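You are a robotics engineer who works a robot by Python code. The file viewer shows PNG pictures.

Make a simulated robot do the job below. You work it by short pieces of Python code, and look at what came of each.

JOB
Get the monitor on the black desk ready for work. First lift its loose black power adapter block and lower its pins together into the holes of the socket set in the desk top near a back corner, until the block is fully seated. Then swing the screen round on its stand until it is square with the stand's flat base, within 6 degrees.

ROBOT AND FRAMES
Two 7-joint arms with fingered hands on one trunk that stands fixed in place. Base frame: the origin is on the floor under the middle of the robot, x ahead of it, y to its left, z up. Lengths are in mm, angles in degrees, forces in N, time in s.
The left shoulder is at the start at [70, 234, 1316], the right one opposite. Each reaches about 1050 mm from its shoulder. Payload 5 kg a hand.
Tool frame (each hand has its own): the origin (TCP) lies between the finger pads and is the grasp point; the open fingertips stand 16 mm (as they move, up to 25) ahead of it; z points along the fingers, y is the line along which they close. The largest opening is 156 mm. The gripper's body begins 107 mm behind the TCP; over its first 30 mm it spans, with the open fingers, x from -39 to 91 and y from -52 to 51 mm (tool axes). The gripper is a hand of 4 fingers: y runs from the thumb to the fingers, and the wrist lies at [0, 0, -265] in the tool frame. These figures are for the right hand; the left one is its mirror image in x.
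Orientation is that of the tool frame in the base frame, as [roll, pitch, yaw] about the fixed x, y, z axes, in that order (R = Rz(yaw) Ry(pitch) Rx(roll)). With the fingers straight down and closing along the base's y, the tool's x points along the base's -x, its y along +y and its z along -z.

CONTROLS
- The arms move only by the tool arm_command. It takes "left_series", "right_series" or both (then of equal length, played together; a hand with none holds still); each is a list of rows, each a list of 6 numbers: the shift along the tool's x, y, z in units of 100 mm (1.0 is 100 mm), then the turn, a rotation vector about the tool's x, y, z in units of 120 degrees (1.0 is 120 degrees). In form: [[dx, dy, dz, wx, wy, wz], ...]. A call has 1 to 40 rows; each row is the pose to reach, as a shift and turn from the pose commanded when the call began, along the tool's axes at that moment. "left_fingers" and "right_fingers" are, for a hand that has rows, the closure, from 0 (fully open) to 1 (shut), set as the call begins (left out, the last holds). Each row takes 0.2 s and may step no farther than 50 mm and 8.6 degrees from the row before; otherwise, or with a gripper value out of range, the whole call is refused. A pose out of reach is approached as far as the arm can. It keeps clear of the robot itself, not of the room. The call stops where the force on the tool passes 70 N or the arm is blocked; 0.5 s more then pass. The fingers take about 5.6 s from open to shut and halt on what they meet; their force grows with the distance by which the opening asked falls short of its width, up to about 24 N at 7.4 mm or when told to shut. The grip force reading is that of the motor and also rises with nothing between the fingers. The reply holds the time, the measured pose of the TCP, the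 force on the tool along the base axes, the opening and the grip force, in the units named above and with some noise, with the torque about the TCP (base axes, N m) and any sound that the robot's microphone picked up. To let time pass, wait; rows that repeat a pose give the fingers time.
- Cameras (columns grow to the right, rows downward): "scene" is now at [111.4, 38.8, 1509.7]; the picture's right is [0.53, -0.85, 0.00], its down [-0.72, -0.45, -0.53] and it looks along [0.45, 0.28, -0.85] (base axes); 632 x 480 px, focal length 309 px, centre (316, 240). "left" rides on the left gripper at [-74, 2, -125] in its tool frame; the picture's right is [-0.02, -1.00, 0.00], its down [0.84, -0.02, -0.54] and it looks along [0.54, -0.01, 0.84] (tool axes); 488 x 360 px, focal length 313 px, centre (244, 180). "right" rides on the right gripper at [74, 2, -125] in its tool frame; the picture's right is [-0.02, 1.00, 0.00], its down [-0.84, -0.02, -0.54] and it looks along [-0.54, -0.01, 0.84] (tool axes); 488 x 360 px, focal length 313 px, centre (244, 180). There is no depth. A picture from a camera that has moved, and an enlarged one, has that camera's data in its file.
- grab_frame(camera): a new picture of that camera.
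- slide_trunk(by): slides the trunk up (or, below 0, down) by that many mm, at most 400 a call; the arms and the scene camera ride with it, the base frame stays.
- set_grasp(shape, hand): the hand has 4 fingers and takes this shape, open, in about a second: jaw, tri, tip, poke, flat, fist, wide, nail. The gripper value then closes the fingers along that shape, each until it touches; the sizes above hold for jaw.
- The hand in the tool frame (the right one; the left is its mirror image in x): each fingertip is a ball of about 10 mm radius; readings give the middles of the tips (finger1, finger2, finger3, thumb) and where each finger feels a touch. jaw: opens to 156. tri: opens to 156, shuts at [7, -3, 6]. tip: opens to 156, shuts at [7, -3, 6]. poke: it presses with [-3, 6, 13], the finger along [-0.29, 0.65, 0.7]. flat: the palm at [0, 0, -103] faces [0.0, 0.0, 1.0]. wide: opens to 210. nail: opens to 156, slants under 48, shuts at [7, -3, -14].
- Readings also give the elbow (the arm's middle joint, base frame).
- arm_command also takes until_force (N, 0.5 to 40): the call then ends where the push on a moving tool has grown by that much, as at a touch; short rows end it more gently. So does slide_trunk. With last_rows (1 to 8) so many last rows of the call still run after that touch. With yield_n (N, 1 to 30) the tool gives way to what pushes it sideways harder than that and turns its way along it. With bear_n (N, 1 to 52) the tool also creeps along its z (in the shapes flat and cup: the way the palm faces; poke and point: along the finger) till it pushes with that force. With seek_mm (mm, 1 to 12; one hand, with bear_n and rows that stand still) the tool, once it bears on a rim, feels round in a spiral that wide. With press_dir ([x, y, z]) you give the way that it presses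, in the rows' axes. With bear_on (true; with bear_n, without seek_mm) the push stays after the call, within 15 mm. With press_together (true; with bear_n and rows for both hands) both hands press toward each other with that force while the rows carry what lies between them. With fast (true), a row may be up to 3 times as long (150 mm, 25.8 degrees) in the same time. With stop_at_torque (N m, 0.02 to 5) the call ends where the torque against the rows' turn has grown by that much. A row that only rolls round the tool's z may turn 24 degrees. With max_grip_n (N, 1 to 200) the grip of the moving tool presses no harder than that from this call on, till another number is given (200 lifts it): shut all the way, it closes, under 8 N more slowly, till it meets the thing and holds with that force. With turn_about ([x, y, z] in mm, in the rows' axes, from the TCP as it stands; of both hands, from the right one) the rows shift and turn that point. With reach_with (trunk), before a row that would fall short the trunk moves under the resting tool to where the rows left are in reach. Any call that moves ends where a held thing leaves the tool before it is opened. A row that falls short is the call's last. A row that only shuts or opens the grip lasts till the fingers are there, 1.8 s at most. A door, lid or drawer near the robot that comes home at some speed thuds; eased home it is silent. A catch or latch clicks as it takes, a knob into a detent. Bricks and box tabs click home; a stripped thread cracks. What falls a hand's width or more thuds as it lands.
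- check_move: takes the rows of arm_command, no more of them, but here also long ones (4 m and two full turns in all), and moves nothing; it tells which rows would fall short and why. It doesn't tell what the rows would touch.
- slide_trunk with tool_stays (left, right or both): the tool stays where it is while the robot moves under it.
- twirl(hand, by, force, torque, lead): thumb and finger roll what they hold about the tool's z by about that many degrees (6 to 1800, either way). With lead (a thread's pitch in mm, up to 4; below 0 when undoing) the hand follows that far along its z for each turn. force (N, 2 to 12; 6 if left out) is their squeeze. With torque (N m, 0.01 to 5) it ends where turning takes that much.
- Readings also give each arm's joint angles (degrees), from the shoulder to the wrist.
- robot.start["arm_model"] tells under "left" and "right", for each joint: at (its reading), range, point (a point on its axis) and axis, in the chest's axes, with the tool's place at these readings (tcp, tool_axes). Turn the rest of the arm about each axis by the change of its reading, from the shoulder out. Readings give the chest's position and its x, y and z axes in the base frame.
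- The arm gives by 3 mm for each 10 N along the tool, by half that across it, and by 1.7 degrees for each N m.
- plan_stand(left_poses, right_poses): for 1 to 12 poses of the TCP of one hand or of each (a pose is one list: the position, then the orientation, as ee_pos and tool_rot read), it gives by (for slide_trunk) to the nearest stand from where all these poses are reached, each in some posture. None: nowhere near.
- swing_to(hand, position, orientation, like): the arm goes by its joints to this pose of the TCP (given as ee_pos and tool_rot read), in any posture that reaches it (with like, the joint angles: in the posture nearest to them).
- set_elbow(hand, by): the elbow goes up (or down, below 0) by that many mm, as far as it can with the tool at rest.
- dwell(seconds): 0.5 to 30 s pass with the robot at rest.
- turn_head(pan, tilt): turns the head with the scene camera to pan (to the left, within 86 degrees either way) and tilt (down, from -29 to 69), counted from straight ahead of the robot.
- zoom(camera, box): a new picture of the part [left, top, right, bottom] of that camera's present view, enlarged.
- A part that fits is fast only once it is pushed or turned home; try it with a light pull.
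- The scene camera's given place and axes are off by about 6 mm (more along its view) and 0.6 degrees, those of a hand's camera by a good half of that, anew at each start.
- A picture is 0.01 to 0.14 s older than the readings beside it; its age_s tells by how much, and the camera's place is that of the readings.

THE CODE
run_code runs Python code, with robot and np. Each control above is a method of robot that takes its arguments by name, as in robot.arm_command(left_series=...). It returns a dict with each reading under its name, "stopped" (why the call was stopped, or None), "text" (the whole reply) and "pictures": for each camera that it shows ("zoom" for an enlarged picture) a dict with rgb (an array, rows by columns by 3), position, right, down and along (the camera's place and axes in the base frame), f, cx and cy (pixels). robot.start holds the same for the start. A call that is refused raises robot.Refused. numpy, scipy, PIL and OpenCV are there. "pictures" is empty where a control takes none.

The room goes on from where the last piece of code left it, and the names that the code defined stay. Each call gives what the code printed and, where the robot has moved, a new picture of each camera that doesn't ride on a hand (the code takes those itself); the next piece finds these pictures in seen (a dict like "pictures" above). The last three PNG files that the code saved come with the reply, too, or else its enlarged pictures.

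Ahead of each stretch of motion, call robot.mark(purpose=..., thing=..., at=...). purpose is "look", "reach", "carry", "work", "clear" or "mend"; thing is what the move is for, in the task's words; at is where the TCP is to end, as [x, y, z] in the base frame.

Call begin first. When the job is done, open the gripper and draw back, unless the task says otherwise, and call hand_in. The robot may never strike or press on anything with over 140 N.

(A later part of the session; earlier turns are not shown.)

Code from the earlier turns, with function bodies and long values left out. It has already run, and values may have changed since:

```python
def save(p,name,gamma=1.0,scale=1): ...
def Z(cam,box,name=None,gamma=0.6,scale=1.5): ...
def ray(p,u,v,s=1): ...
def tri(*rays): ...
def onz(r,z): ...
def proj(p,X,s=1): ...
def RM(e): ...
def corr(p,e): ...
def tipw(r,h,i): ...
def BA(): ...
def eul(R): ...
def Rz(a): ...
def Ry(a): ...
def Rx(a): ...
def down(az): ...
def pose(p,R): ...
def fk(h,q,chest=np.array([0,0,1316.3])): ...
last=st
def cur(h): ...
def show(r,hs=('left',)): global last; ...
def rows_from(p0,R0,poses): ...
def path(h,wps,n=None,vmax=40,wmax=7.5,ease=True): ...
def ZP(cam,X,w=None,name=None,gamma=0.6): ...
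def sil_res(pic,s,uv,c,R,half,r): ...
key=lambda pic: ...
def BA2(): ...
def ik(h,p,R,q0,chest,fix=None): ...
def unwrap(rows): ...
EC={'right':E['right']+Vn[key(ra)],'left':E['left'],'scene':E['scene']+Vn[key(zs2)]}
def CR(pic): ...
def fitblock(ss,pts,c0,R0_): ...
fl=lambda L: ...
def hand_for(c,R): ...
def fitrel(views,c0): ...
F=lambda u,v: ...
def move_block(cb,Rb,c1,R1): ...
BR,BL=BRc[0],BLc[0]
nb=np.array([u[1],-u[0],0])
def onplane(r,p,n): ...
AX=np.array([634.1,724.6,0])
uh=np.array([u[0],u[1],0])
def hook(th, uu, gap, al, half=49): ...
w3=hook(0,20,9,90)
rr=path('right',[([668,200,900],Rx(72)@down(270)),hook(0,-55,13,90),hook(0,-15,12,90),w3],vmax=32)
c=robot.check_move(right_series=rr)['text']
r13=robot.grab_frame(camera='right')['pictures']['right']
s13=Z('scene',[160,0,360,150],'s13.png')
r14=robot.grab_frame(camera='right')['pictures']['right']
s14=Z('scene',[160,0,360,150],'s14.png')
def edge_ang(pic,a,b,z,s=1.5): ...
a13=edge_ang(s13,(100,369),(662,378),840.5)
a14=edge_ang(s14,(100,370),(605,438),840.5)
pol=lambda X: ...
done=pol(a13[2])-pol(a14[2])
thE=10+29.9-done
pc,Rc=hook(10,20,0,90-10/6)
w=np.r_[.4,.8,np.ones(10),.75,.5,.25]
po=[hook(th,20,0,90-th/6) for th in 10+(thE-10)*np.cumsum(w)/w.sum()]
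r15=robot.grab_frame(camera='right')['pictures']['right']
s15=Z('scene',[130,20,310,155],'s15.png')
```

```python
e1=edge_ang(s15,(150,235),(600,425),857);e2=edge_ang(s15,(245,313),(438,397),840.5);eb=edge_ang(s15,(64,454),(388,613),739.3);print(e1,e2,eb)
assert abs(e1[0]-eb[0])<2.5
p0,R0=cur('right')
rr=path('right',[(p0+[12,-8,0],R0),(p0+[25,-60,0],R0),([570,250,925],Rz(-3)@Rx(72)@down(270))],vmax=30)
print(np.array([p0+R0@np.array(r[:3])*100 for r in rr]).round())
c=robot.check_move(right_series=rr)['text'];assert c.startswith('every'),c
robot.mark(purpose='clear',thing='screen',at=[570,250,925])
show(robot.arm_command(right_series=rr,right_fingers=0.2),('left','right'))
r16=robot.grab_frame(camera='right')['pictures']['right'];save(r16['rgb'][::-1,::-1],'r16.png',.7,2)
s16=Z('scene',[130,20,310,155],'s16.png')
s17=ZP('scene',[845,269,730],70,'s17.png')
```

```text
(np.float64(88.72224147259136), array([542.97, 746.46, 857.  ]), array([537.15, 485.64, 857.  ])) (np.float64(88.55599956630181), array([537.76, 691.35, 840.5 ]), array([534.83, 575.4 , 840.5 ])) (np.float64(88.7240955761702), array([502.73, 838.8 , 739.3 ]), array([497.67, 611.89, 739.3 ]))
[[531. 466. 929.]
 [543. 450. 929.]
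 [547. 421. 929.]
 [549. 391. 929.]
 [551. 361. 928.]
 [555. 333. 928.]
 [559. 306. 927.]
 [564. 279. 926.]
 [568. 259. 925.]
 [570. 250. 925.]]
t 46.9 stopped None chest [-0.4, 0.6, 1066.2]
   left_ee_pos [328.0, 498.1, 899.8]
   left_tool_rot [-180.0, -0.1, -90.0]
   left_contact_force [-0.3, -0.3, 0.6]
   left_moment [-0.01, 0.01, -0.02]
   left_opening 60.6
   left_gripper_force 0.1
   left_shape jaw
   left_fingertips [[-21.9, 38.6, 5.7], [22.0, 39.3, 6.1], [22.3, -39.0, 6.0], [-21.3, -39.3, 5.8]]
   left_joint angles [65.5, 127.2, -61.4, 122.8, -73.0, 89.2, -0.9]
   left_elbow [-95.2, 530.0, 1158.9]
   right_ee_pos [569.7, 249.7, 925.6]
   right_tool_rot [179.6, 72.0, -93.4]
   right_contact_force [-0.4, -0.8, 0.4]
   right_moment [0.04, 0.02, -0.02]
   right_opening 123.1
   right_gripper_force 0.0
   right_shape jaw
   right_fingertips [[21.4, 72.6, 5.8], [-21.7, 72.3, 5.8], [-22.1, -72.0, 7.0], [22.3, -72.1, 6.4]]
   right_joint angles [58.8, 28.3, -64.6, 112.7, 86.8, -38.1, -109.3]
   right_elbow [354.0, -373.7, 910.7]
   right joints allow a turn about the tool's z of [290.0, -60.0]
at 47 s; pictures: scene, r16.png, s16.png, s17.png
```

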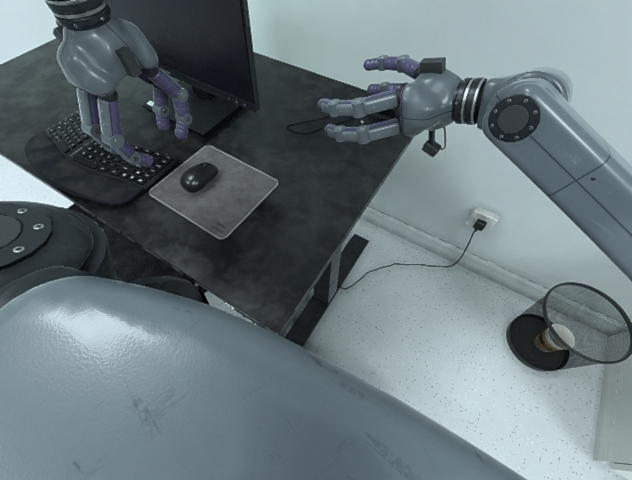

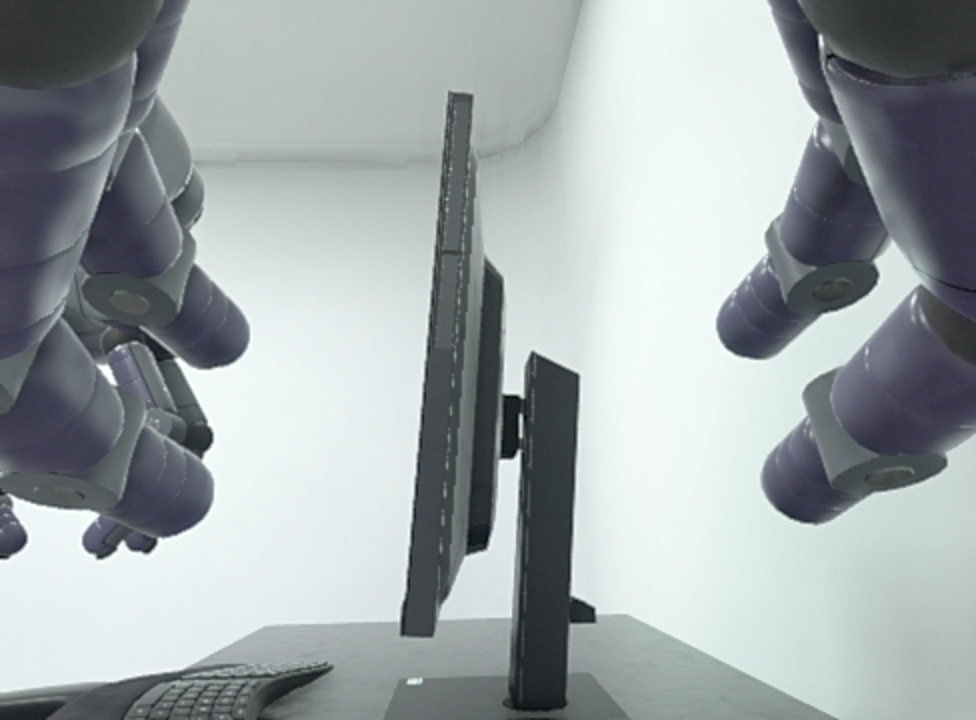

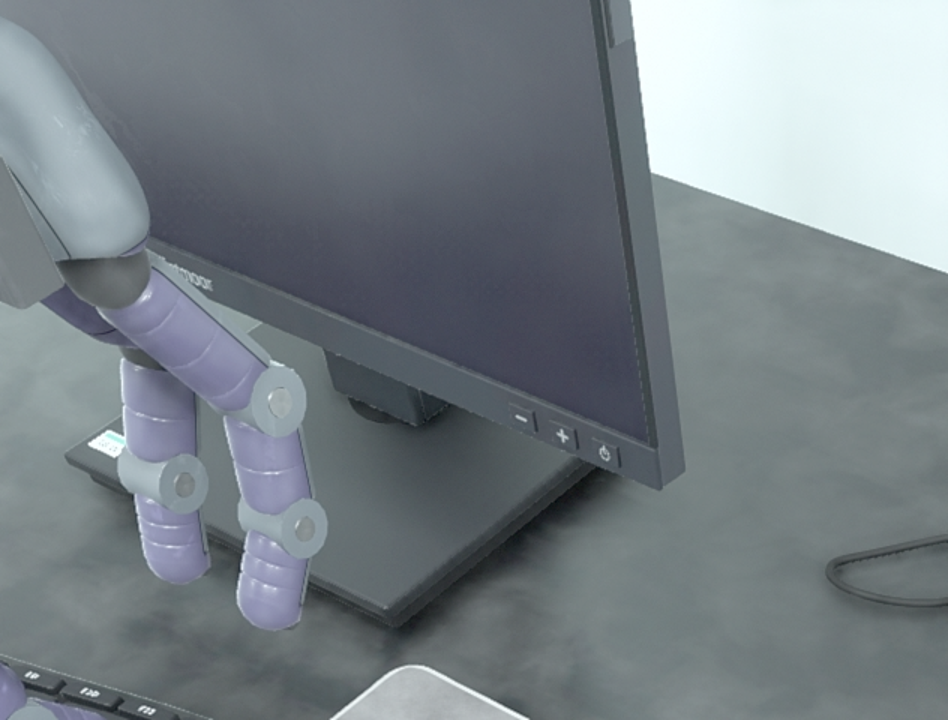

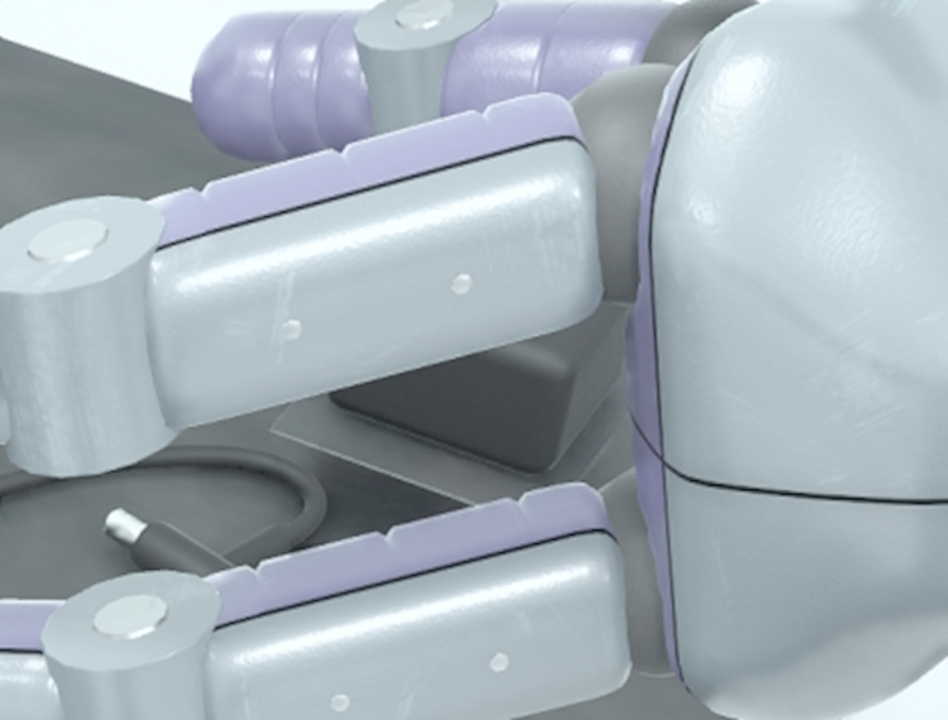

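```python
print(edge_ang(s16,(245,313),(662,490),840.5),edge_ang(s16,(64,454),(388,613),739.3),edge_ang(s16,(580,462),(388,613),739.3))
```

```text
(np.float64(89.09670186002212), array([537.78, 691.6 , 840.5 ]), array([534.06, 455.71, 840.5 ])) (np.float64(88.72292796930387), array([502.67, 839.11, 739.3 ]), array([497.61, 612.  , 739.3 ])) (np.float64(-1.6858337968555495), array([634.95, 607.96, 739.3 ]), array([497.61, 612.  , 739.3 ]))
at 47 s; pictures: none, as the robot has not moved
```

Request:
hand_in()

```text
Handed in.
```

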